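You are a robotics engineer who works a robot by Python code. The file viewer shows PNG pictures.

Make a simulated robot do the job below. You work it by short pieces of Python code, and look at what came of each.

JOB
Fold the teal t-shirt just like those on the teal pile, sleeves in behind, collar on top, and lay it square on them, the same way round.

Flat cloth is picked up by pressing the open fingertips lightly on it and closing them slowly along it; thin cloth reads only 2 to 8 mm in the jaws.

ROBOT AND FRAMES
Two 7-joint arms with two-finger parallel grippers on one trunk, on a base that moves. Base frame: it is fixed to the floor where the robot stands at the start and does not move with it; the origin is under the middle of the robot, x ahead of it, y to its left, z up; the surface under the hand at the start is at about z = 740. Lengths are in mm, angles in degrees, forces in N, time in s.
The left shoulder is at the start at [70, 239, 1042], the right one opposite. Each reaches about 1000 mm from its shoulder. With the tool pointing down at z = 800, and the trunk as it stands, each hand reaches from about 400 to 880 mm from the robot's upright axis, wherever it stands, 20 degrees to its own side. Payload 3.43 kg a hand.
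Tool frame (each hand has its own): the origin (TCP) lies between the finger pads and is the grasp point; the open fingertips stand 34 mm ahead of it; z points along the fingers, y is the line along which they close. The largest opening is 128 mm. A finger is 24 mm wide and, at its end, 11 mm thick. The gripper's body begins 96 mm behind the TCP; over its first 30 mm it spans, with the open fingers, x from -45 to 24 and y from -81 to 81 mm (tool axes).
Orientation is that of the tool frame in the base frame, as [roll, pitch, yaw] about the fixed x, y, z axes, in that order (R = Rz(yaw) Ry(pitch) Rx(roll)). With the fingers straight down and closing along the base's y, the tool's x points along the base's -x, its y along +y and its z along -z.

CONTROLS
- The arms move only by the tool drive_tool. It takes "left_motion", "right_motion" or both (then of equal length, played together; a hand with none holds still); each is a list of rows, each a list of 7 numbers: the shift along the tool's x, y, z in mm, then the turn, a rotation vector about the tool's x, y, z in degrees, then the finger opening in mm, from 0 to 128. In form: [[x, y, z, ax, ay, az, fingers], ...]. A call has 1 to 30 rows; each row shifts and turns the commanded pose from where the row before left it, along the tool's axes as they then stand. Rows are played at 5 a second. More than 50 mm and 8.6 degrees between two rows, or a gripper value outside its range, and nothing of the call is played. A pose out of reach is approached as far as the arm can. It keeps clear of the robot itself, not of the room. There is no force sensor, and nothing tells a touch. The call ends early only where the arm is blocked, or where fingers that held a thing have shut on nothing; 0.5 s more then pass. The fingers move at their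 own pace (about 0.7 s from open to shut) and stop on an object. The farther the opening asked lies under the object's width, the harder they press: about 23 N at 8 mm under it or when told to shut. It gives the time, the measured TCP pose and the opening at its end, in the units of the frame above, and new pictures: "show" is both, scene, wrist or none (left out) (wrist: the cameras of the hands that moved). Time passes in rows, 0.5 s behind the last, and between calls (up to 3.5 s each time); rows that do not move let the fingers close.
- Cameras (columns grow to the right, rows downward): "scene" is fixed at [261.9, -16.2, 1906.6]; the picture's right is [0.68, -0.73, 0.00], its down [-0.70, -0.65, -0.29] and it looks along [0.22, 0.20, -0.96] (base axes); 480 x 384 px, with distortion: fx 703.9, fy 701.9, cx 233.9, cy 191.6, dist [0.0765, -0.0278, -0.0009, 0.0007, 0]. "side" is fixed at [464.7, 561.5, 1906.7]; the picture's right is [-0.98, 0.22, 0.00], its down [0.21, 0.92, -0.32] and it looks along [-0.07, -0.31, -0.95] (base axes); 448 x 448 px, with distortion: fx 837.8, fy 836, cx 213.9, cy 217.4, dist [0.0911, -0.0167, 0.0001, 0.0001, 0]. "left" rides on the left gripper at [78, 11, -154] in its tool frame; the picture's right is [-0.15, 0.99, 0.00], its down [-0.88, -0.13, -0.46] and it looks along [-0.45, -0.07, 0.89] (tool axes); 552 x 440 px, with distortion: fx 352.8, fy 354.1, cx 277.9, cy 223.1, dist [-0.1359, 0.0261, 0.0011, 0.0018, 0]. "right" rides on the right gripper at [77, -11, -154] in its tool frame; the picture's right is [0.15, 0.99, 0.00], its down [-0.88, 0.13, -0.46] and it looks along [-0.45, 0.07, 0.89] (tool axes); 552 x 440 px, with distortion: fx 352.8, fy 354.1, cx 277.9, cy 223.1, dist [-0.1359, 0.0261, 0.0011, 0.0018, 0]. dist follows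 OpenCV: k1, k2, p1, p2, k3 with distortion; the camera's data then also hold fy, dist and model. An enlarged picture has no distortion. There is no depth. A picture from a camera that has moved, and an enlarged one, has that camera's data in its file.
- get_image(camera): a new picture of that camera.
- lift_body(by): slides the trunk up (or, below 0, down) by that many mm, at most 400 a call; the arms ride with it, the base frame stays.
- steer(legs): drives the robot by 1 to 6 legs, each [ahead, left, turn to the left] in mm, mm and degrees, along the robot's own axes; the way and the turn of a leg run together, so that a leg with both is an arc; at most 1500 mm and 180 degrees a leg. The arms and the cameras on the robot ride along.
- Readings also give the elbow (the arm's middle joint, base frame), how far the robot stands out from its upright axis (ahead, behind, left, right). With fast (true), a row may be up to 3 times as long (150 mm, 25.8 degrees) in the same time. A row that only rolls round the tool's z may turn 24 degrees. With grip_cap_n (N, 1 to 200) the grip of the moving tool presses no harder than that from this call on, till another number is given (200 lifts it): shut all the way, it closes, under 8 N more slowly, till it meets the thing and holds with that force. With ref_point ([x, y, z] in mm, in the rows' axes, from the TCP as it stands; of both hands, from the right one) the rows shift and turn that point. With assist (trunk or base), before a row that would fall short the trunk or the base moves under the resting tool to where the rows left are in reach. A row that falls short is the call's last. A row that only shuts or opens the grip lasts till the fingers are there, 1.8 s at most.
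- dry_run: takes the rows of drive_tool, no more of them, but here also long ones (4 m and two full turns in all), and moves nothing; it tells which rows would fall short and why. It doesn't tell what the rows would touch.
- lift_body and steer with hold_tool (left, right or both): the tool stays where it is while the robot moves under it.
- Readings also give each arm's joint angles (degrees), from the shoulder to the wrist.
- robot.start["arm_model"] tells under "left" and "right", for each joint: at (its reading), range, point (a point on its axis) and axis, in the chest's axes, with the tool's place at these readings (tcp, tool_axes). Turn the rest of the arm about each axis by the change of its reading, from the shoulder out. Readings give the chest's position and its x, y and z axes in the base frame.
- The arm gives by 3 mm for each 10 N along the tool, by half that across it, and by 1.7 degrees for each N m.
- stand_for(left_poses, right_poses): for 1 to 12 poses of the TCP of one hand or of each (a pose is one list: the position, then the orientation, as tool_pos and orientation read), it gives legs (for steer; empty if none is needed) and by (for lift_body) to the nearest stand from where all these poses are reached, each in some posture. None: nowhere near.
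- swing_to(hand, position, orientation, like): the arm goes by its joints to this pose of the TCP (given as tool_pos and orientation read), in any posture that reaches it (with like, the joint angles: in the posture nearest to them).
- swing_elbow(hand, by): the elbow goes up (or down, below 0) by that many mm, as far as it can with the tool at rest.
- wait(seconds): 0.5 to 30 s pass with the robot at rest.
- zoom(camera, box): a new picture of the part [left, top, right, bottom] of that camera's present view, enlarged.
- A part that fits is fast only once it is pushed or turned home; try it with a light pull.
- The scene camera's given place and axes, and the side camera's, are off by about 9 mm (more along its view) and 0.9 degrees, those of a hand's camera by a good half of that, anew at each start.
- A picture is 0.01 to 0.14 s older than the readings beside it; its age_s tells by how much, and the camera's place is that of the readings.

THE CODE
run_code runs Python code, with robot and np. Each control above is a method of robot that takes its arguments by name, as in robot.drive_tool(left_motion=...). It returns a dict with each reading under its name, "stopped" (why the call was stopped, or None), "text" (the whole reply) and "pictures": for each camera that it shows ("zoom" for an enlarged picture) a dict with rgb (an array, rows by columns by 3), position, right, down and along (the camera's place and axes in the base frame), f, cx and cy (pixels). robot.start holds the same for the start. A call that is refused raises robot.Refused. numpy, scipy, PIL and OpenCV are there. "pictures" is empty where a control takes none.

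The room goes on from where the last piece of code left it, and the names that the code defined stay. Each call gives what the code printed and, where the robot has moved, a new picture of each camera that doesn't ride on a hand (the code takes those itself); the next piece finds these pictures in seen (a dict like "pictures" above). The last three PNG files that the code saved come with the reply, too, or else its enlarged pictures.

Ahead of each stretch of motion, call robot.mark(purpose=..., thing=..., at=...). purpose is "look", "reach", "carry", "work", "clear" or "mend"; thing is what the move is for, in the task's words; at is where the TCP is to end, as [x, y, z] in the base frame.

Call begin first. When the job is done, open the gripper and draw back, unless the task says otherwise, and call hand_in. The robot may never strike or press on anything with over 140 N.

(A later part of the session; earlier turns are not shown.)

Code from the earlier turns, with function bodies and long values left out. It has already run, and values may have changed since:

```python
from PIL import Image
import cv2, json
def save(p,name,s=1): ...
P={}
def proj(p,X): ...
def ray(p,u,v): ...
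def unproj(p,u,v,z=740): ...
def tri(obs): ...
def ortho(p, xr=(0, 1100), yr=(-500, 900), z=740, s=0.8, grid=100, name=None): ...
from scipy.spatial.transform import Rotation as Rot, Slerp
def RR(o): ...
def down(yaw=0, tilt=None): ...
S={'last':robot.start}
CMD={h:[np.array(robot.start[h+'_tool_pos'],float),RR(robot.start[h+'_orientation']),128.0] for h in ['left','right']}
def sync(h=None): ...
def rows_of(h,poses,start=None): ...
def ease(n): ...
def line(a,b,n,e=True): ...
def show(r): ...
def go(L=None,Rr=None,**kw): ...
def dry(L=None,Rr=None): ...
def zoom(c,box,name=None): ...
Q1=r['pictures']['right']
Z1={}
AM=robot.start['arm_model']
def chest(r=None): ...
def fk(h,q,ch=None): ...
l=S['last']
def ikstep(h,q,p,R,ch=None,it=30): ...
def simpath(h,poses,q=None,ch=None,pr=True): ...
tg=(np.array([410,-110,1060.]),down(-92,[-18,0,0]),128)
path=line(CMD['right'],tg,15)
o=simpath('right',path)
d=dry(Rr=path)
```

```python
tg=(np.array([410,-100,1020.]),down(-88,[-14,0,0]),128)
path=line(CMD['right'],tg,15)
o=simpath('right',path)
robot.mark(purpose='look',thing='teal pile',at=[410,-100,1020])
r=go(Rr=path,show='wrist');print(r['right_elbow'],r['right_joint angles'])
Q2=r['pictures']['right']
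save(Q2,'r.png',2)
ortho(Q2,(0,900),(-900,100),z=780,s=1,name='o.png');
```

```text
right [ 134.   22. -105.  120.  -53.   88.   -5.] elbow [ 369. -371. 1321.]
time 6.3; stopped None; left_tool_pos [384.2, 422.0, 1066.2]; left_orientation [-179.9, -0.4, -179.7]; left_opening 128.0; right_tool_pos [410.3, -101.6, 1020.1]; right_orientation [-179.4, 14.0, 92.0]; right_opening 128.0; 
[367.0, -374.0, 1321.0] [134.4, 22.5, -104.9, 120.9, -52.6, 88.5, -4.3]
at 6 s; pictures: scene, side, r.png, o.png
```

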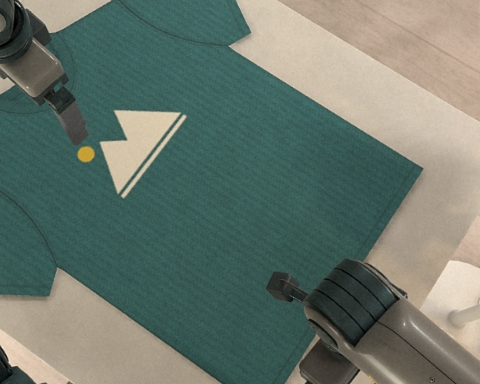

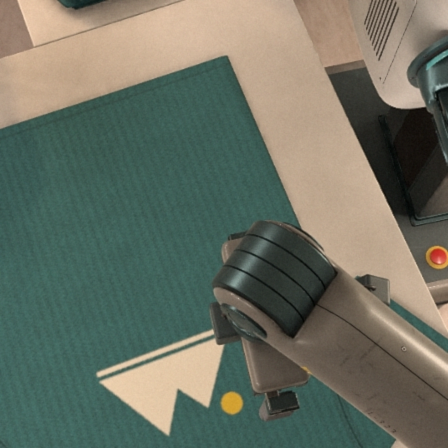

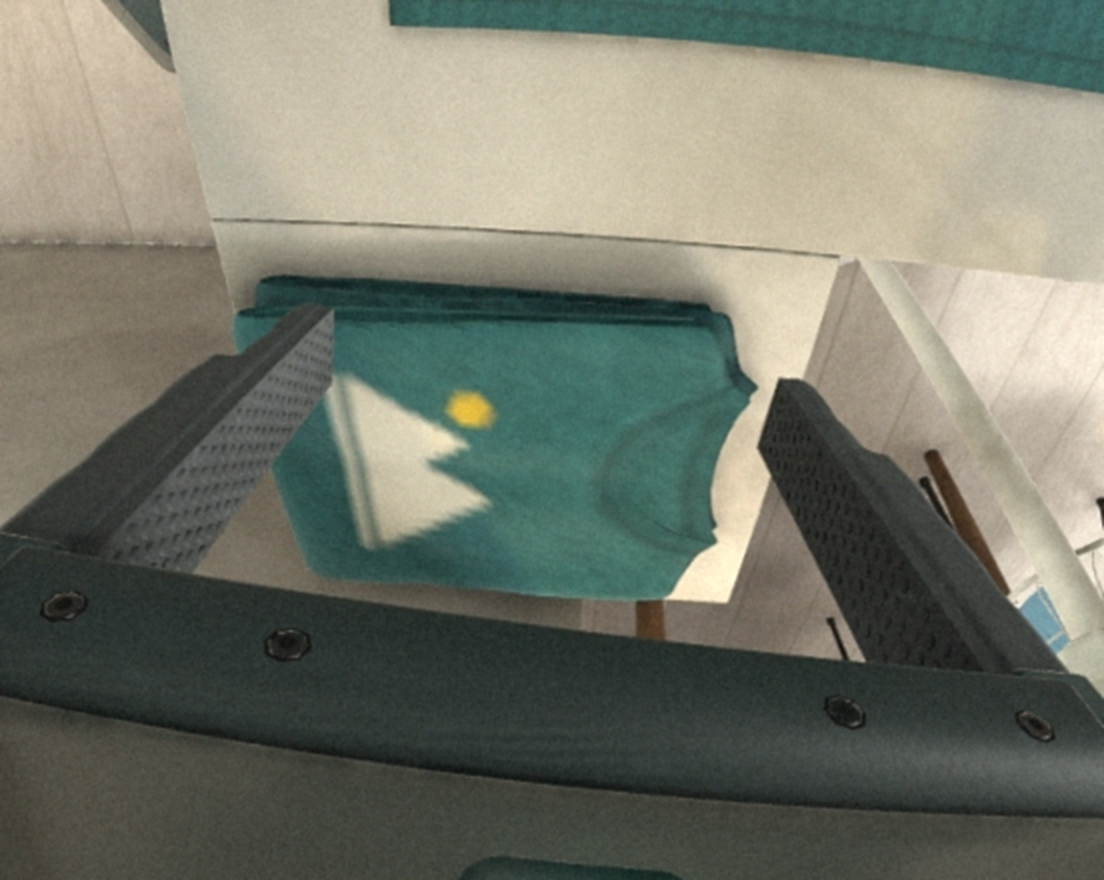

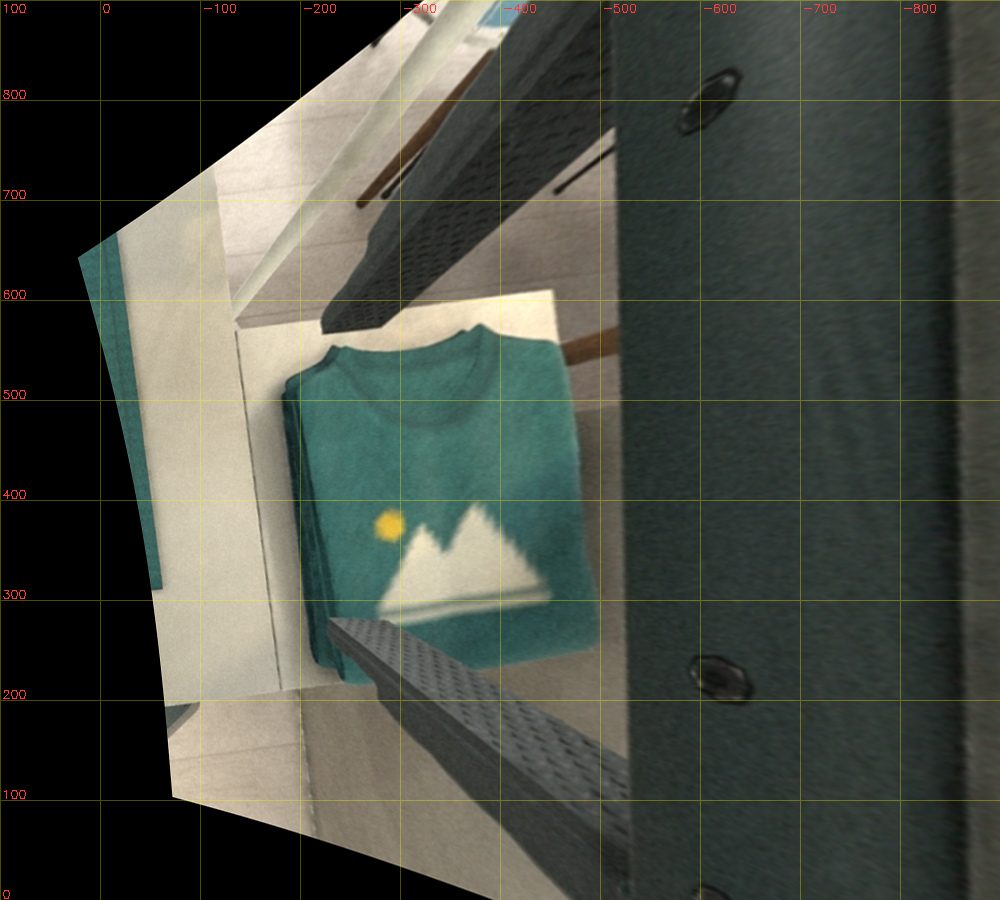

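```python
Z2={}
Z2['a']=zoom('right',[100,110,260,240],'a.png')
Z2['b']=zoom('right',[240,110,400,240],'b.png')
Z2['c']=zoom('right',[110,120,400,330],'c.png')
Z2['d']=zoom('right',[120,200,260,310])
Z2['e']=zoom('right',[260,210,400,330])
print('wall foot',unproj(Q2,2,121,0),unproj(Q2,105,123,0))
print('wall end',unproj(Q2,291,305,740),Q2['position'],unproj(Q1,2,102,740),unproj(Q1,53,87,740),Q1['position'])
```

```text
wall foot [-633.65596864 -690.01454584    0.        ] [-192.07915155 -636.08079786    0.        ]
wall end [ 501.94649427 -545.00393149  740.        ] [ 397.3    9.2 1151.3] [ 527.9769937  -609.86877179  740.        ] [ 491.76314884 -528.40048693  740.        ] [ 373.7 -235.4 1225.4]
at 6 s; pictures: a.png, b.png, c.png
```

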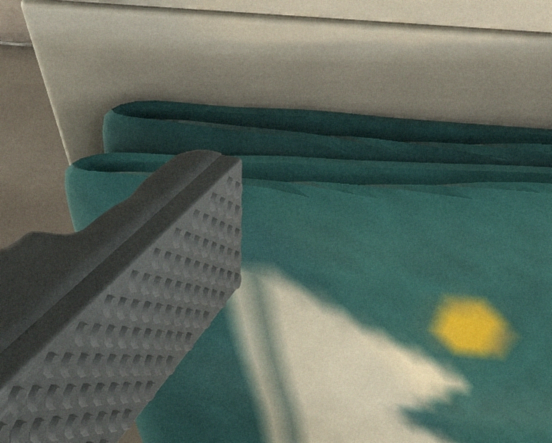

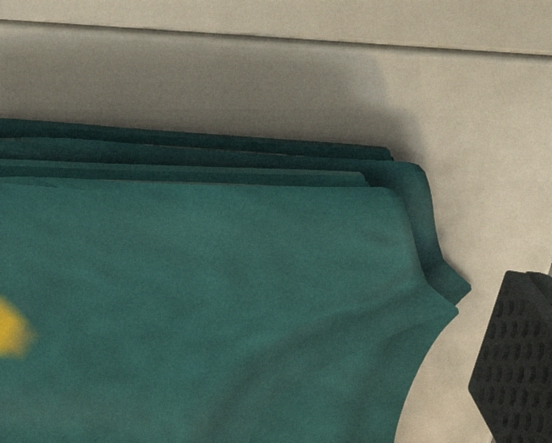

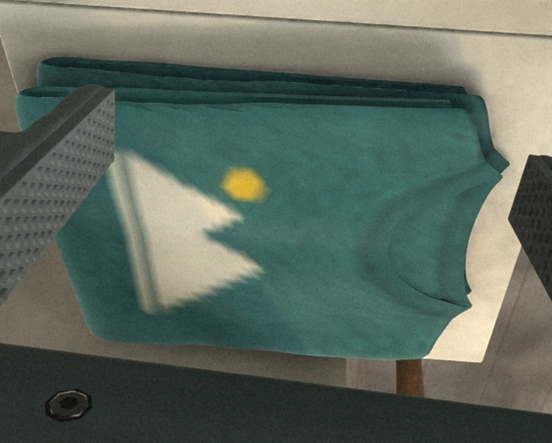

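```python
from PIL import ImageDraw
def gridim(p,s=2,step=50):
    im=Image.fromarray(np.asarray(p['rgb']).astype(np.uint8));w,h=im.size
    im=im.resize((int(w*s),int(h*s)),Image.LANCZOS);d=ImageDraw.Draw(im)
    for u in range(0,w,step): d.line([((u+.5)*s,0),((u+.5)*s,8)],fill=(255,0,0));d.text(((u+.5)*s+2,8),str(u),fill=(255,0,0))
    for v in range(0,h,step): d.line([(0,(v+.5)*s),(8,(v+.5)*s)],fill=(255,0,0));d.text((10,(v+.5)*s-4),str(v),fill=(255,0,0))
    return im
def tool_of(h,r): return np.array(r[h+'_tool_pos'],float),RR(r[h+'_orientation'])
# approximate features from the ortho views (left-camera frame of reference)
F0=dict(pk1=(501,468),pk2=(442,444),val=(477,411),b1=(582,375),b2=(398,349),sun=(410,445),
 hn=(302,-72),hf=(787,-3),apn=(236,332),apf=(735,405),sln=(188,308),slf=(787,396),cn=(367,646),cf=(535,670))
P2={c:robot.get_image(camera=c)['pictures'][c] for c in ['scene','side','left']}
views={'scene':P2['scene'],'side':P2['side'],'left':P2['left'],'r0':P['right'],'q1':Q1,'q2':Q2}
def crops(views,F,z=742,R=14,s=5):
    rows=[]
    for vn,p in views.items():
        row=[]
        for fn,xy in F.items():
            X=[xy[0],xy[1],xy[2] if len(xy)>2 else z]
            u,v=proj(p,X);H,W=p['rgb'].shape[:2]
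            t=np.zeros((2*R*s,2*R*s,3),np.uint8)
            if -5<u<W+5 and -5<v<H+5:
                M=np.array([[s,0,R*s-u*s],[0,s,R*s-v*s]],float)
                t=cv2.warpAffine(np.asarray(p['rgb']).astype(np.uint8),M,(2*R*s,2*R*s),flags=cv2.INTER_CUBIC)
                cv2.circle(t,(R*s,R*s),2,(255,0,0),-1)
            cv2.putText(t,vn+' '+fn,(2,10),0,.35,(255,255,0),1);row.append(t)
        rows.append(np.hstack(row))
    return np.vstack(rows)
Image.fromarray(crops(views,F0,R=20,s=3)).save('a.png')
```

```text
at 6 s; pictures: a.png
```

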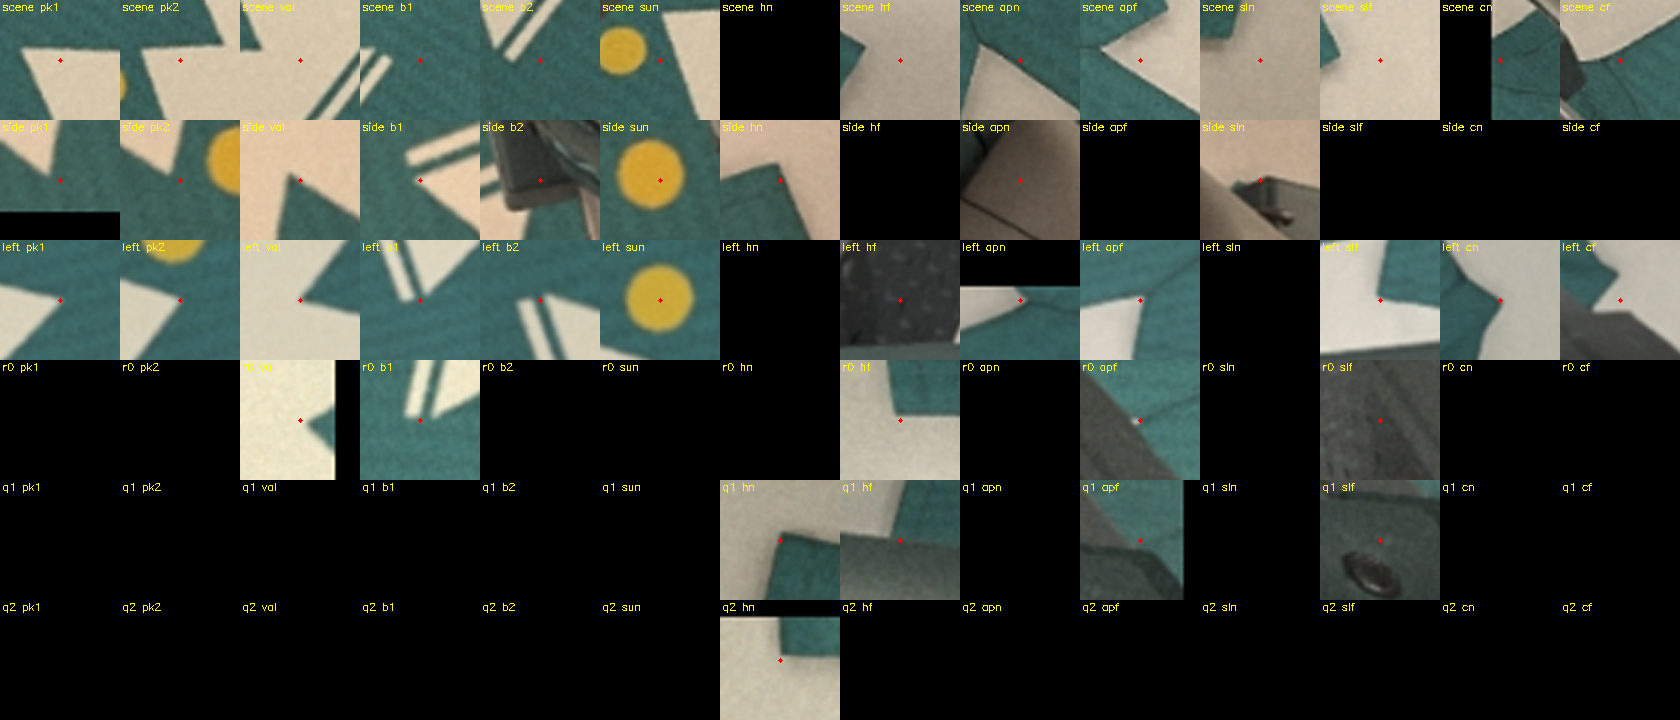

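```python
from scipy.optimize import least_squares
fn=list(F0);vn=list(views)
picks={'scene':dict(pk1=(21,49),pk2=(141,49),val=(262,50),b1=(391,58),b2=(513,63),sun=(623,50),hf=(866,47),apn=(980,45),apf=(1100,47),sln=(1231,39),slf=(1341,56)),
'side':dict(pk1=(50,177),pk2=(173,176),val=(289,173),b1=(405,152),sun=(651,174),hn=(779,163)),
'left':dict(pk1=(61,300),pk2=(181,300),val=(301,300),b1=(402,302),b2=(516,301),sun=(660,298),apn=(1027,299),apf=(1144,296),slf=(1377,298),cn=(1502,300),cf=(1619,274)),
'r0':dict(val=(307,425),b1=(404,417),hf=(896,415),apf=(1141,421)),'q1':dict(hn=(780,532)),'q2':dict(hn=(780,656))}
camof={'scene':'scene','side':'side','left':'left','r0':'right','q1':'right','q2':'right'}
OBS=[]
for v,d in picks.items():
    for f,(a,b) in d.items():
        c=proj(views[v],[*F0[f],742]);off=(np.array([a,b])-[fn.index(f)*120+60,vn.index(v)*120+60])/3
        OBS.append((camof[v],views[v],f,c+off,0.6))
def ob(cam,p,f,uv,s=1,sig=.7): OBS.append((cam,p,f,(np.array(uv,float)+.5)/s-.5,sig))
ob('right',Q1,'Tfr',(135,361),2);ob('right',Q2,'Tfr',(727,603),2)
ob('right',Q1,'Tfl',(589,411),2);ob('right',Q2,'Tfl',(839,257),2);ob('right',P['right'],'Tfl',(153,168),2);ob('scene',P['scene'],'Tfl',(1043,785),2.5);ob('side',P['side'],'Tfl',(85,116),2.5)
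ob('right',Q1,'Psun',(452,56),2);ob('right',Q2,'Psun',(470,410),2)
ob('right',Q1,'Pcl',(459,359),2);ob('right',Z2['b'],'Pcl',(459,311),1,2)
ob('right',Q1,'Ppk',(298,68),2,1.5);ob('right',Q2,'Ppk',(491,503),2,1.5)
X0={f:[*F0[f],742] for f in F0};X0.update(Tfr=[620,-510,740],Tfl=[590,-150,740],Psun=[370,-300,780],Pcl=[560,-250,780],Ppk=[390,-380,780])
CAL={c:np.zeros(6) for c in ['scene','side','left','right']}
def corr(p,cam,e=None):
    e=CAL[cam] if e is None else e
    B=np.array([p['right'],p['down'],p['along']],float).T
    U,_,Vt=np.linalg.svd(B);B=U@Vt
    q=dict(p);q['position']=np.asarray(p['position'])+B@e[:3]
    B2=B@Rot.from_rotvec(e[3:],degrees=True).as_matrix()
    q['right'],q['down'],q['along']=B2.T;return q
def BA(extra=None):
    cams=list(CAL);fs=list(X0)
    def un(x): return {c:x[6*i:6*i+6] for i,c in enumerate(cams)},{f:x[24+3*i:27+3*i] for i,f in enumerate(fs)},x[-1]
    def res(x):
        E,X,zt=un(x);r=[]
        for cam,p,f,uv,sg in OBS:
            r+=list((proj(corr(p,cam,E[cam]),X[f] if isinstance(f,str) else f)-uv)/sg)
        for c in cams:
            k=1 if c in('scene','side') else .55
            r+=list(E[c]/(k*np.array([6,6,9,.6,.6,.6])))
        for f in fs:
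            if f in F0: r.append((X[f][2]-zt-4)/1.5)
            elif f[0]=='T': r.append((X[f][2]-zt)/1.5)
        r.append((zt-ZT[0])/ZT[1])
        return np.array(r)
    x=np.r_[np.concatenate([CAL[c] for c in cams]),np.concatenate([X0[f] for f in fs]),740.]
    s=least_squares(res,x,loss='soft_l1');E,X,zt=un(s.x)
    for c in cams: CAL[c]=E[c];print(c,E[c].round(2))
    for f in fs: X0[f]=X[f];print(f,X[f].round(1),end='; ')
    print('zt',zt,'rms',np.sqrt(np.mean(s.fun**2)),'max',np.abs(s.fun).max())
    return s
ZT=[740,5]
s=BA()
a=[ortho(corr(views[c],camof[c]),(50,950),(-200,800),z=744,s=.8) for c in ['scene','side','left','r0']]
Image.fromarray(np.vstack([np.hstack(a[:2]),np.hstack(a[2:])])).save('o.png')
```

```text
scene [ 6.5  -1.02 -3.36 -0.28  0.71 -0.13]
side [-0.83  2.09  7.39 -0.14  0.21 -0.26]
left [ 0.16 -0.35  0.55 -0.05  0.1  -0.12]
right [ 1.25  2.2  -1.43 -0.2  -0.   -0.85]
pk1 [500.9 469.7 742.1]; pk2 [441.6 445.4 742.3]; val [477. 412. 743.]; b1 [581.7 366.9 742.8]; b2 [397.  339.  742.4]; sun [409.7 445.5 741.7]; hn [299.7 -74.8 741.5]; hf [792.1  -3.7 741.9]; apn [237.1 335.1 741.9]; apf [735.3 409.  741.2]; sln [195.8 308.5 742.1]; slf [784.1 395.9 742.4]; cn [366.8 647.2 742.1]; cf [520.4 669.1 742.1]; Tfr [ 639.7 -508.   738.1]; Tfl [ 589.2 -153.8  737.7]; Psun [ 374.7 -301.   774. ]; Pcl [ 564.  -257.6  763.7]; Ppk [ 401.5 -391.1  771.6]; zt 738.0870174898454 rms 0.4667785834881231 max 2.5683986537534125
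at 6 s; pictures: o.png
```

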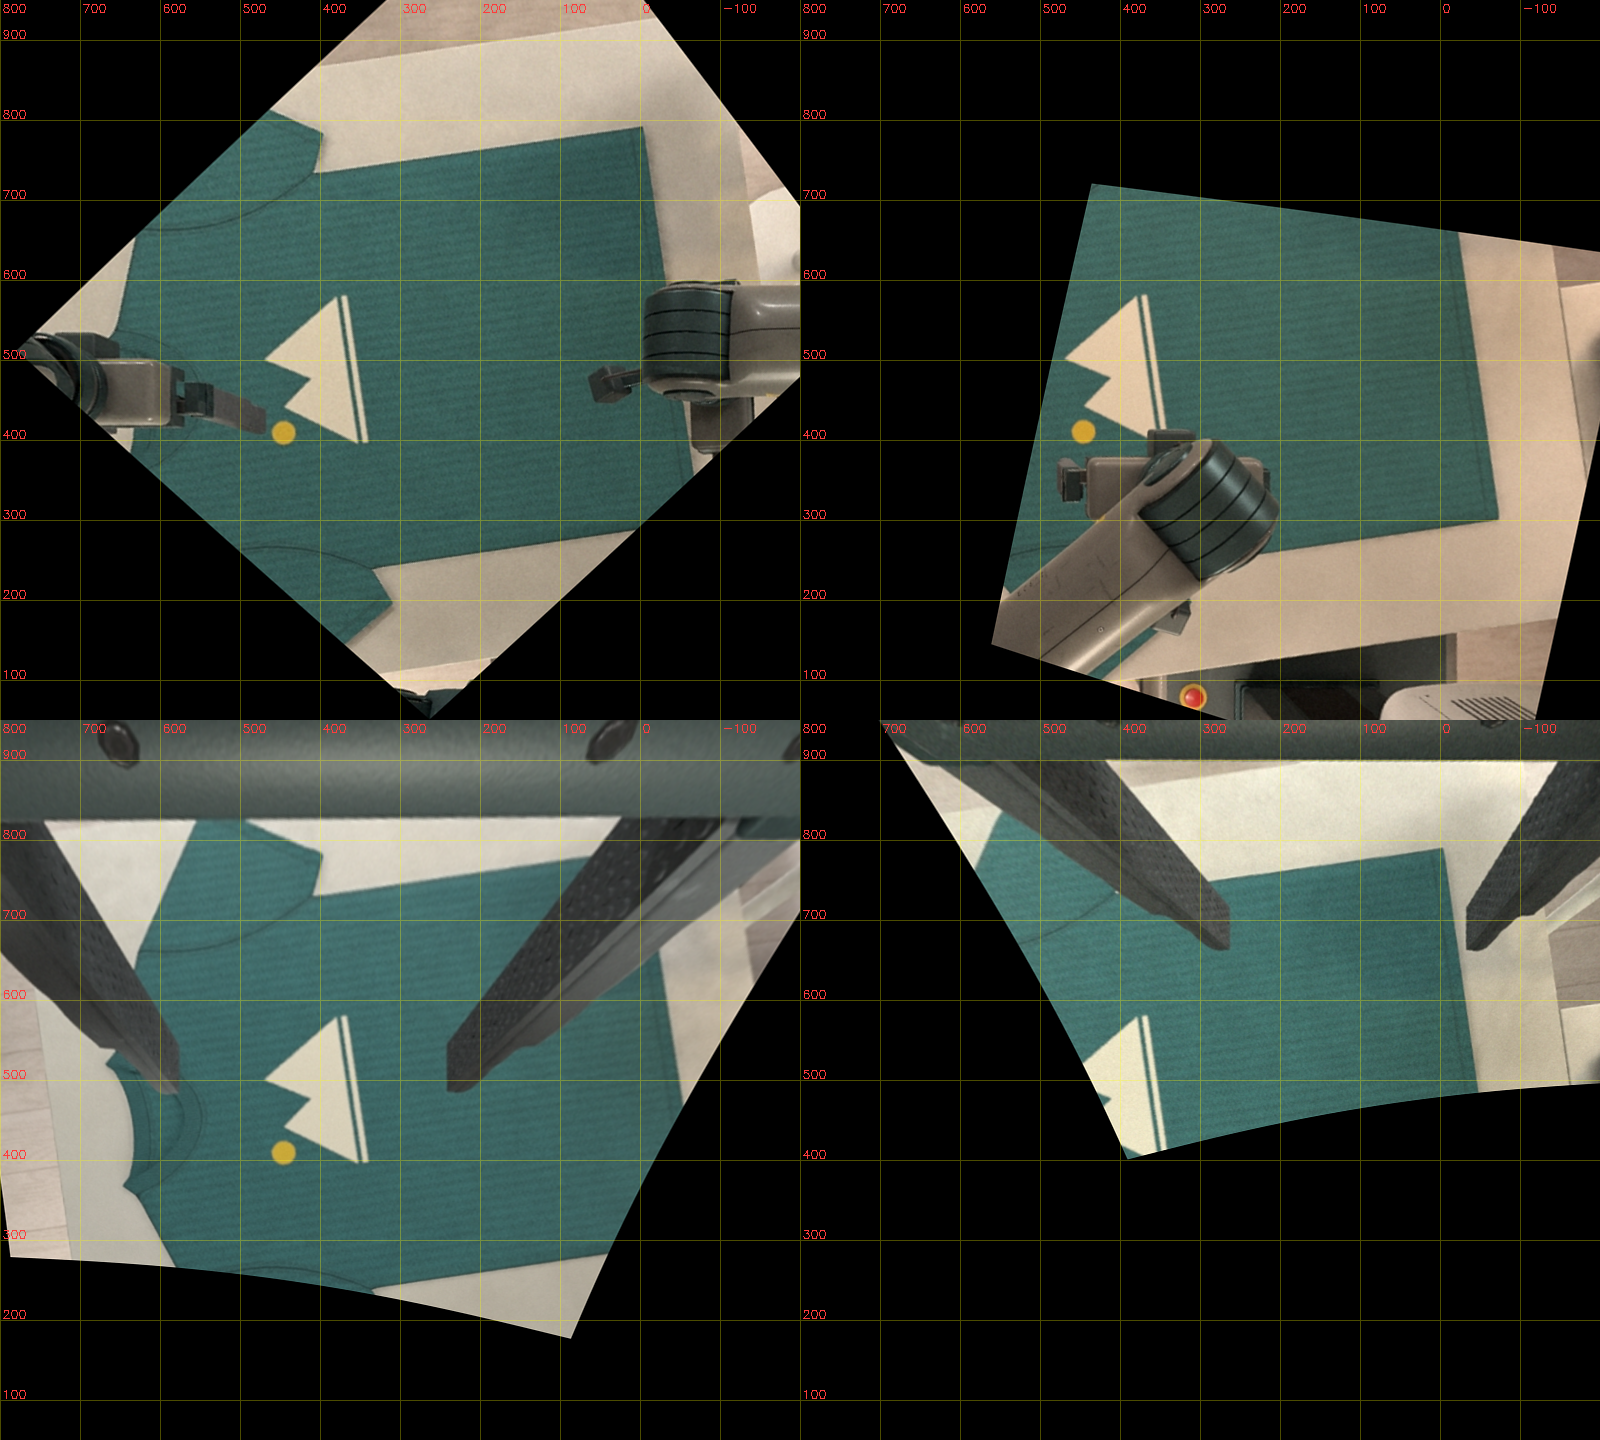

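```python
TH=8.3
U=np.array([np.cos(np.radians(TH)),np.sin(np.radians(TH)),0]);V=np.array([-U[1],U[0],0]);ZV=np.array([0,0,1.])
O=(X0['hn']+X0['hf'])/2;O[2]=0
def W(u,v,z): return O+u*U+v*V+z*ZV
def toS(X): d=np.asarray(X)-O;return np.array([d@U,d@V,d[2]])
for f in X0: print(f,toS(X0[f]).round(1),end='; ')
def orthoS(p,cam,ur=(-420,420),vr=(-100,800),z=743,s=1,grid=50,name=None):
    p=corr(p,cam)
    H=int((ur[1]-ur[0])*s);Wd=int((vr[1]-vr[0])*s)
    us=ur[1]-(np.arange(H)+.5)/s; vs=vr[1]-(np.arange(Wd)+.5)/s
    a,b=np.meshgrid(us,vs,indexing='ij')
    X=O+a[...,None]*U+b[...,None]*V+z*ZV
    uv=proj(p,X).astype(np.float32)
    im=cv2.remap(np.asarray(p['rgb']).astype(np.uint8),uv[...,0],uv[...,1],cv2.INTER_CUBIC)
    if grid:
        ov=im.copy()
        gu=range(int(np.ceil(ur[0]/grid))*grid,int(ur[1])+1,grid);gv=range(int(np.ceil(vr[0]/grid))*grid,int(vr[1])+1,grid)
        for x in gu: r=int((ur[1]-x)*s);cv2.line(ov,(0,r),(Wd,r),(255,255,0),1)
        for y in gv: c=int((vr[1]-y)*s);cv2.line(ov,(c,0),(c,H),(255,255,0),1)
        im=cv2.addWeighted(ov,.22,im,.78,0)
        for x in gu: cv2.putText(im,str(x),(2,int((ur[1]-x)*s)-2),0,.4,(255,60,60),1)
        for y in gv: cv2.putText(im,str(y),(int((vr[1]-y)*s)+2,12),0,.4,(255,60,60),1)
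    if name: Image.fromarray(im).save(name)
    return im
Image.fromarray(np.hstack([orthoS(P2['left'],'left',s=.95),orthoS(P2['scene'],'scene',s=.95)])).save('a.png')
Image.fromarray(np.hstack([orthoS(q,'right',(-420,80),(-520,-80),z=768,s=1.8) for q in [Q1,Z2['c']]])).save('b.png')
q=corr(Q2,'right')
print('\nwall',toS(unproj(q,2,121,0)),toS(unproj(q,105,123,0)))
```

```text
pk1 [ 28.9 510.1 742.1]; pk2 [-33.2 494.7 742.3]; val [ -3.  456.5 743. ]; b1 [ 94.  396.7 742.8]; b2 [-92.7 395.8 742.4]; sun [-64.8 499.4 741.7]; hn [-2.487e+02  3.000e-01  7.415e+02]; hf [ 2.487e+02 -3.000e-01  7.419e+02]; apn [-251.6  415.   741.9]; apf [252.1 416.3 741.2]; sln [-296.3  394.7  742.1]; slf [298.5 396.2 742.4]; cn [-78.1 705.1 742.1]; cf [ 77.  704.7 742.1]; Tfr [  25.2 -477.4  738.1]; Tfl [  26.3 -119.6  737.7]; Psun [-207.2 -234.3  774. ]; Pcl [ -13.6 -218.7  763.7]; Ppk [-193.7 -327.3  771.6]; 
wall [-1279.42179718  -498.21525151     0.        ] [-826.18406831 -501.51622793    0.        ]
at 6 s; pictures: a.png, b.png
```

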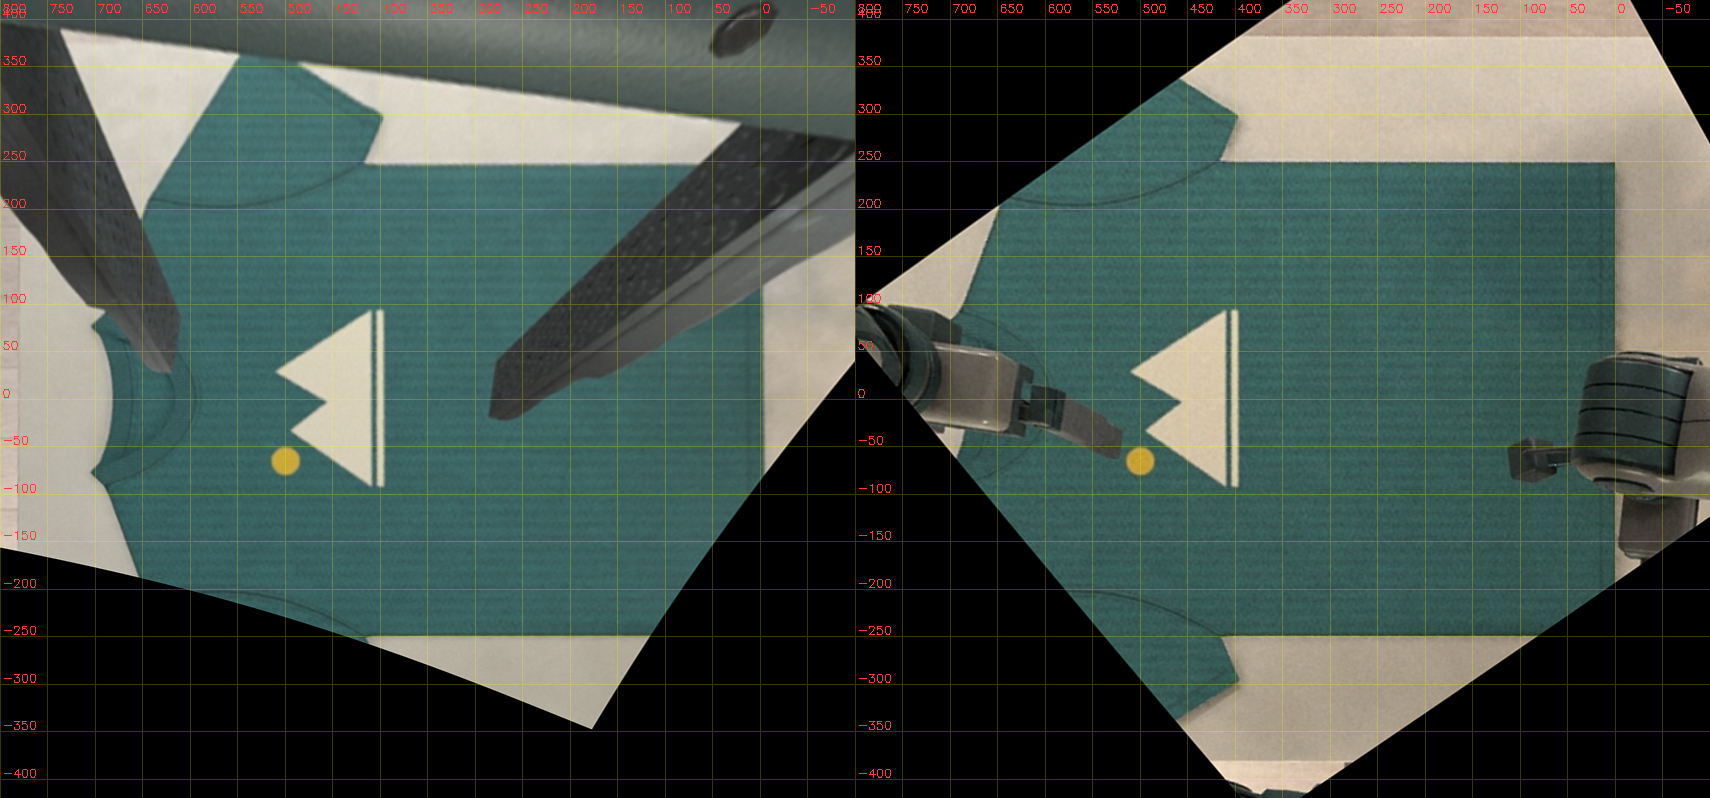

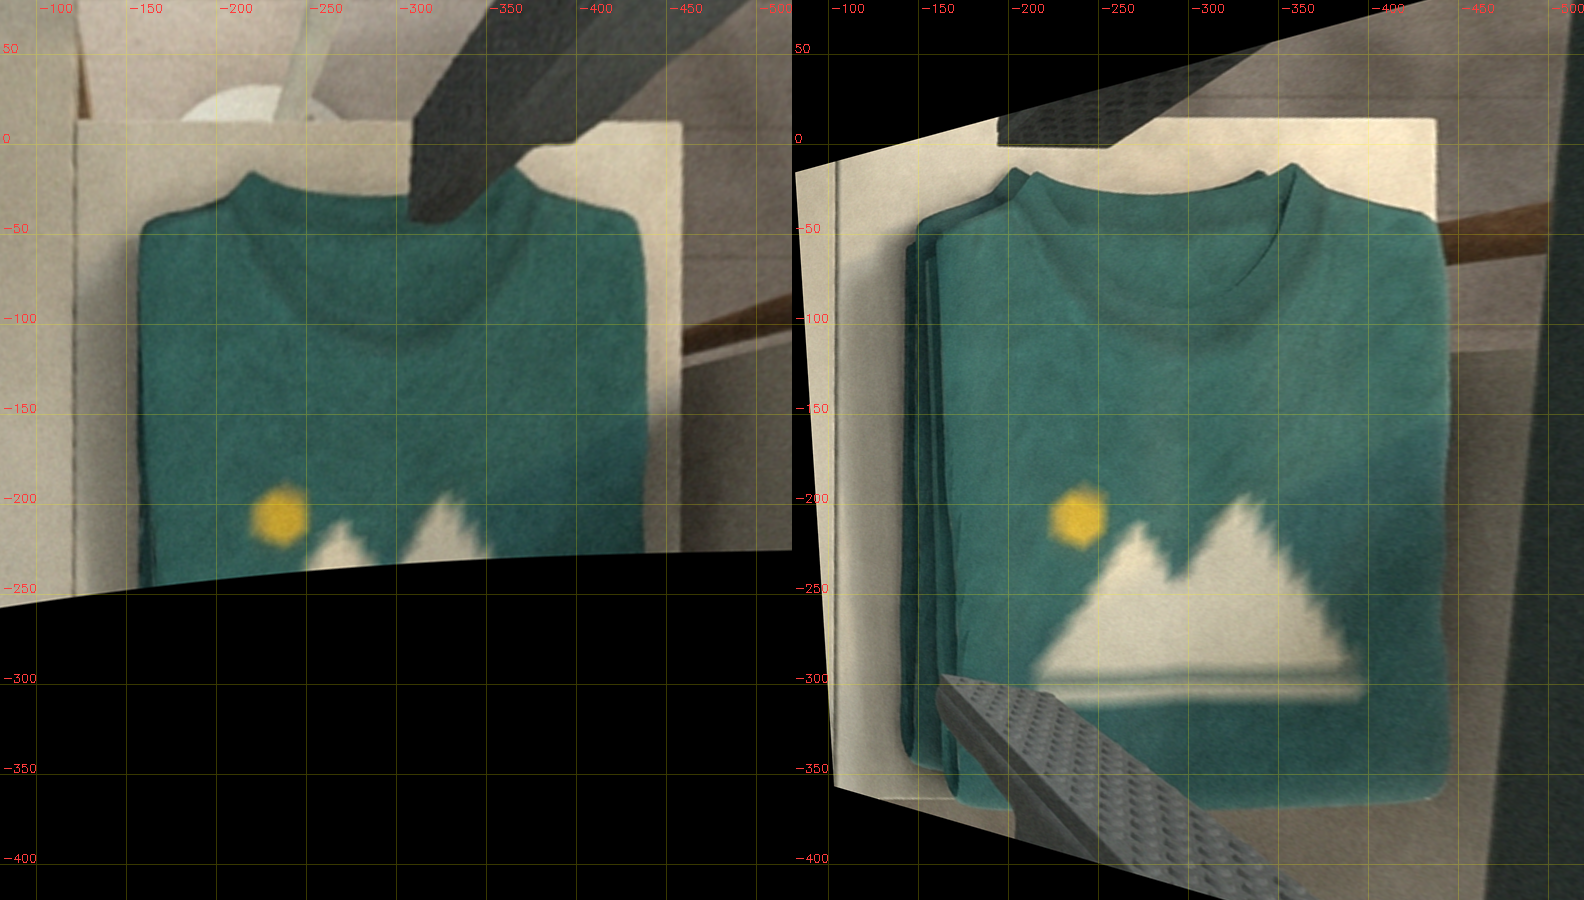

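```python
ZTAB=738.5
def hp(u,v,ztip,tilt=0,g=0,yaw=TH-90,axis=None):
    # pose from the fingertip point; tilt>0 leans the wrist toward +u
    R=down(yaw,(V if axis is None else axis)*tilt)
    return (W(u,v,ztip)-34*R.apply([0,0,1]),R,g)
def standch(u,v,hd,z=1041.7):
    return W(u,v,z)+Rot.from_euler('z',hd,degrees=True).apply([3.3,4,0]),Rot.from_euler('z',hd-0.4,degrees=True).as_matrix()
def chain(h,keys,q,ch,n=8,pr=True):
    p,R,_=fk(h,q,ch);cur=(p,Rot.from_matrix(R),0)
    for k in keys:
        o=simpath(h,line(cur,k,n),q,ch,False);q=o[-1][0];cur=k
        pp,_,pts=fk(h,q,ch)
        if pr: print(h,toS(k[0]).round(),q.round(),'elb',toS(o[-1][1]).round(),'err',np.linalg.norm(pp-k[0]).round())
    return q
ch=standch(-580,335,TH)
for h,v in [('left',655),('right',18)]:
    keys=[hp(-138,v,850),hp(-138,v,740),hp(90,v,1000),hp(-165,v,748,-15),hp(-165,v,850,-10),hp(110,v,850),hp(110,v,740),hp(-130,v,1000),hp(120,v,748,12)]
    chain(h,keys,S['last'][h+'_joint angles'],ch)
```

```text
left [-138.  655.  884.] [ 129.   61. -125.  131.  104.  -79.  -27.] elb [-317.  937. 1175.] err 0.0
left [-138.  655.  774.] [ 117.   60. -130.  132.   89.  -69.  -22.] elb [-287.  933. 1131.] err 0.0
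left [  90.  655. 1034.] [ 126.   38. -118.   76.  118.  -93.  -57.] elb [-208.  811. 1240.] err 0.0
left [-174.  655.  781.] [ 120.   67. -134.  148.   66.  -69.   -7.] elb [-332.  960. 1118.] err 0.0
left [-171.  655.  883.] [ 135.   66. -128.  143.   94.  -76.  -18.] elb [-355.  957. 1168.] err 0.0
left [110. 655. 884.] [ 115.   38. -123.   81.  113.  -78.  -56.] elb [-181.  817. 1180.] err 0.0
left [110. 655. 774.] [ 107.   38. -126.   82.  108.  -68.  -54.] elb [-163.  816. 1128.] err 0.0
left [-130.  655. 1034.] [ 145.   57. -121.  120.  122.  -91.  -34.] elb [-343.  916. 1246.] err 0.0
left [127. 655. 781.] [ 103.   30. -125.   62.  119.  -82.  -66.] elb [-129.  765. 1109.] err 0.0
right [-138.   18.  884.] [ 123.   62. -117.  130.  -76.   83.  -26.] elb [-315. -268. 1155.] err 0.0
right [-138.   18.  774.] [ 111.   61. -123.  131.  -91.   73.  -23.] elb [-292. -266. 1110.] err 0.0
right [  90.   18. 1034.] [ 122.   37. -112.   75.  -65.   96.  -56.] elb [-204. -142. 1224.] err 0.0
right [-174.   18.  781.] [ 114.   68. -126.  148. -113.   72.   -8.] elb [-337. -291. 1099.] err 0.0
right [-171.   18.  883.] [ 128.   67. -119.  143.  -86.   80.  -18.] elb [-353. -288. 1149.] err 0.0
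right [110.  18. 884.] [ 112.   38. -117.   80.  -71.   81.  -55.] elb [-181. -149. 1161.] err 0.0
right [110.  18. 774.] [ 103.   38. -120.   81.  -76.   72.  -53.] elb [-167. -150. 1109.] err 0.0
right [-130.   18. 1034.] [ 138.   57. -113.  119.  -59.   95.  -33.] elb [-334. -248. 1226.] err 0.0
right [127.  18. 781.] [ 100.   30. -119.   61.  -65.   85.  -65.] elb [-132.  -96. 1094.] err 0.0
at 6 s; pictures: none, as the robot has not moved
```

```python
def leg_to(u,v,hd):
    x,y,h0=S['last']['robot x, y, heading'];T=W(u,v,0);th=hd-h0
    d=Rot.from_euler('z',-(h0+th/2),degrees=True).apply([T[0]-x,T[1]-y,0]);k=np.sinc(np.radians(th/2)/np.pi)
    return [float(d[0]/k),float(d[1]/k),float(th)]
lg=leg_to(-615,325,TH);print(lg)
robot.mark(purpose='reach',thing='teal t-shirt',at=list(map(float,W(-138,18,774))))
r=robot.steer(legs=[lg]);S['last']=r;sync();print(r['text'])
print(toS([*r['robot x, y, heading'][:2],0]))
A1={c:robot.get_image(camera=c)['pictures'][c] for c in ['left','right']}
Image.fromarray(np.hstack([orthoS(A1['left'],'left',vr=(0,1100),s=.8),orthoS(A1['right'],'right',vr=(-500,400),s=.8)])).save('a.png')
save(A1['left'],'l.png',1.5)
```

```text
[-94.79917117063066, 203.40026574882916, 7.9]
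time: 8.7
left_tool_pos: [213.5, 667.9, 1066.5]
left_orientation: [-179.9, -0.4, -171.8]
left_opening: 128.0
left_joint angles: [159.5, 70.6, -126.0, 119.9, 123.3, -106.8, 47.5]
left_elbow: [-52.0, 846.0, 1191.0]
right_tool_pos: [311.5, 152.8, 1020.2]
right_orientation: [-179.4, 14.0, 100.0]
right_opening: 128.0
right_joint angles: [134.6, 22.5, -105.1, 120.9, -52.5, 88.3, -4.5]
right_elbow: [305.0, -123.0, 1322.0]
trunk travel left (down, up): [-521.0, 419.0]
robot x, y, heading: [-108.7, 198.1, 8.1]
stands out: [490.0, 300.0, 720.0, 440.0]
chest position: [-106.1, 198.8, 1040.8]
chest axes: [[0.9904, 0.1379, -0.003], [-0.1379, 0.9904, -0.001], [0.0028, 0.0014, 1.0]]
[-613.48830398  329.35842988    0.        ]
at 9 s; pictures: scene, side, a.png, l.png
```

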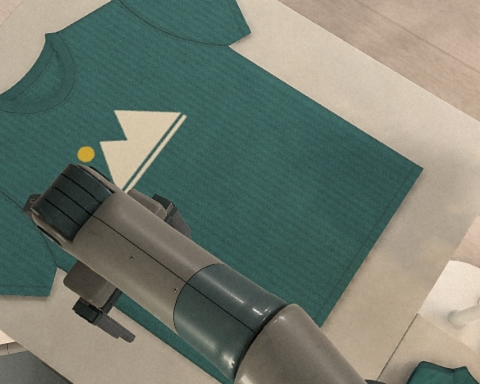

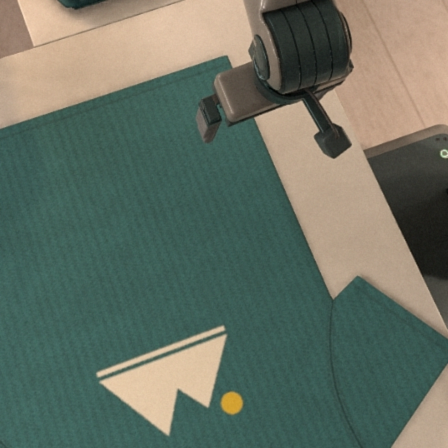

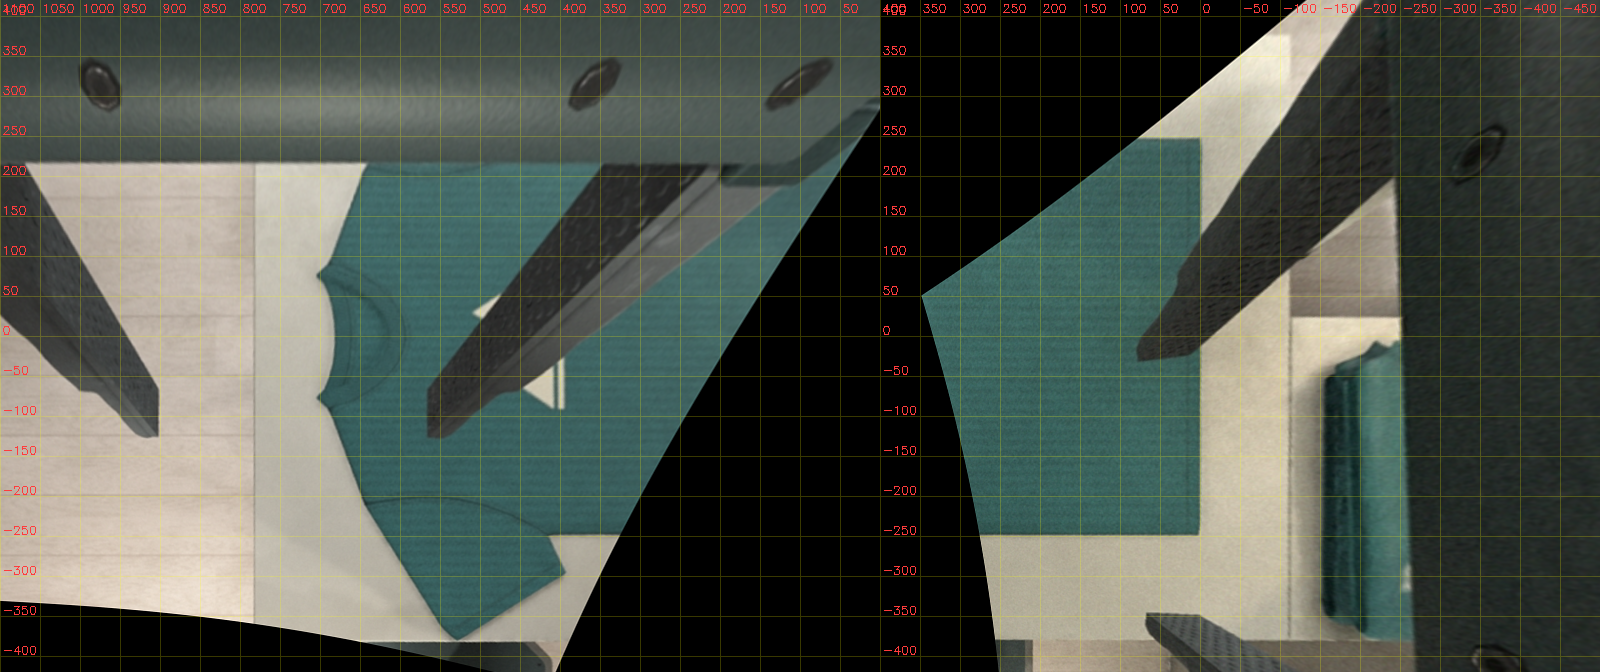

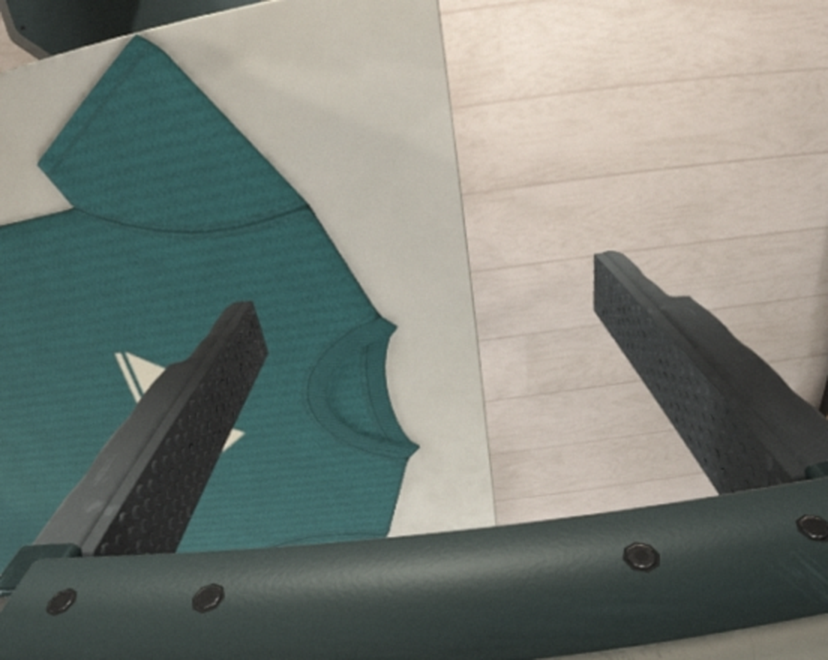

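```python
from scipy.interpolate import PchipInterpolator, CubicSpline
def through(keys,ns):
    # smooth path through key poses; ns = rows between keys
    t=np.r_[0,np.cumsum(ns)];T=np.arange(1,t[-1]+1)
    pos=PchipInterpolator(t,np.array([k[0] for k in keys]))(T)
    R0=keys[0][1]
    rv=PchipInterpolator(t,np.array([(k[1]*R0.inv()).as_rotvec() for k in keys]))(T)
    g=np.interp(T,t,[k[2] for k in keys])
    return [(pos[i],Rot.from_rotvec(rv[i])*R0,float(g[i])) for i in range(len(T))]
def chk(L=None,Rr=None):
    for h,p in (('left',L),('right',Rr)):
        if p is None: continue
        a=np.array(rows_of(h,p));o=simpath(h,p,pr=False)
        E=np.array([toS(x[1]) for x in o]);q=np.array([x[0] for x in o])
        print(h,len(p),'step',np.linalg.norm(a[:,:3],axis=1).max().round(1),np.linalg.norm(a[:,3:6],axis=1).max().round(1),'elbow v',E[:,1].min().round(),E[:,1].max().round(),'q',q.min(0).round(),q.max(0).round())
VS,VH=652,19
L=through([tuple(CMD['left']),hp(-142,VS,815,g=50),hp(-138,VS,762,g=50)],[13,3])
Rr=through([tuple(CMD['right']),hp(-140,VH+8,815,g=50),hp(-138,VH,762,g=50)],[13,3])
chk(L,Rr)
L=line(CMD['left'],hp(-138,VS,762,g=50),16);Rr=line(CMD['right'],hp(-138,VH,762,g=50),16)
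chk(L,Rr)
d=robot.dry_run(left_motion=rows_of('left',L),right_motion=rows_of('right',Rr));print(d['text'])
if d['every row is in reach']:
    robot.mark(purpose='reach',thing='teal t-shirt, near fold line',at=list(map(float,Rr[-1][0])))
    r=go(L,Rr,show='wrist');A2=r['pictures']
    Image.fromarray(np.hstack([A2['left']['rgb'],A2['right']['rgb']])).resize((1656,660),Image.LANCZOS).save('a.png')
    print(L[-1][0],Rr[-1][0])
```

```text
left 16 step 23.1 12.2 elbow v 919.0 958.0 q [ 118.   59. -128.  121.   94. -104.  -30.] [ 156.   70. -123.  126.  122.  -71.   36.]
right 16 step 27.7 1.9 elbow v -259.0 -78.0 q [ 113.   27. -121.  122.  -87.   74.  -26.] [ 133.   57. -106.  127.  -55.   88.   -6.]
left 16 step 23.4 7.0 elbow v 916.0 962.0 q [ 120.   58. -130.  120.   94. -105.  -28.] [ 158.   71. -126.  128.  122.  -70.   44.]
right 16 step 24.2 1.1 elbow v -257.0 -56.0 q [ 114.   23. -123.  121.  -86.   73.  -26.] [ 134.   57. -106.  130.  -54.   88.   -5.]
every row is in reach
at 9 s; pictures: scene, side
```

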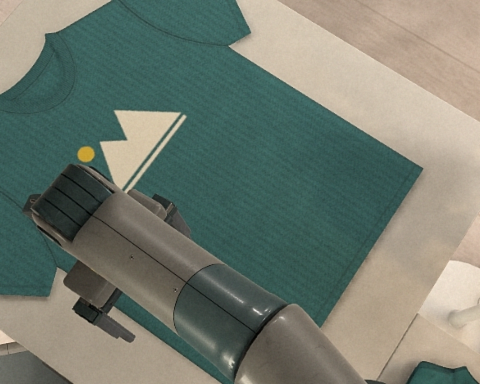

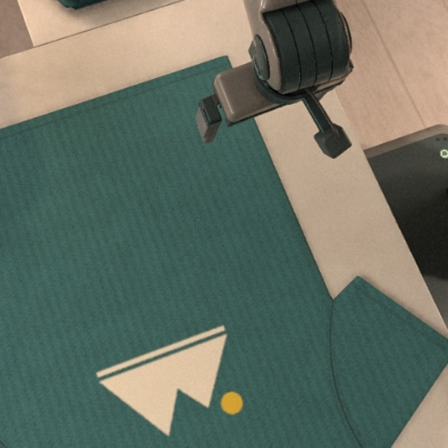

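```python
def ok(L=None,Rr=None):
    a={}
    if L is not None: a['left_motion']=rows_of('left',L[:30])
    if Rr is not None: a['right_motion']=rows_of('right',Rr[:30])
    t=robot.dry_run(**a)['text'];print(t);return 'every row is in reach' in t
def pair(A,name='a.png',s=1.5):
    Image.fromarray(np.hstack([A['left']['rgb'],A['right']['rgb']]).astype(np.uint8)).resize((int(1104*s),int(440*s)),Image.LANCZOS).save(name)
def tips(r=None):
    r=r or S['last']
    for h in ['left','right']:
        p,R=tool_of(h,r);print(h,'tip',toS(p+34*R.apply([0,0,1])).round(1),'cmd',toS(CMD[h][0]+34*CMD[h][1].apply([0,0,1])).round(1),'open',r[h+'_opening'],'elbow',toS(r[h+'_elbow']).round(),r[h+'_joint angles'])
robot.mark(purpose='reach',thing='teal t-shirt, near fold line',at=list(map(float,Rr[-1][0])))
r=go(L,Rr,show='wrist');A2=r['pictures'];pair(A2);tips()
Image.fromarray(np.hstack([orthoS(A2['left'],'left',(-290,10),(480,780),s=2.5),orthoS(A2['right'],'right',(-290,10),(-170,130),s=2.5)])).save('b.png')
```

```text
time 13.3; stopped None; left_tool_pos [314.0, 586.0, 797.5]; left_orientation [-180.0, 0.0, 98.3]; left_opening 50.2; right_tool_pos [405.6, -40.5, 796.6]; right_orientation [180.0, 0.1, 98.3]; right_opening 50.2; 
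left tip [-139.2  652.2  763.5] cmd [-138.  652.  762.] open 50.2 elbow [-320.  924. 1131.] [116.9, 60.0, -125.0, 126.9, 93.8, -73.1, -27.3]
right tip [-139.    19.   762.6] cmd [-138.   19.  762.] open 50.2 elbow [-310. -260. 1128.] [114.1, 57.6, -121.9, 126.8, -86.5, 73.5, -25.2]
at 13 s; pictures: scene, side, a.png, b.png
```

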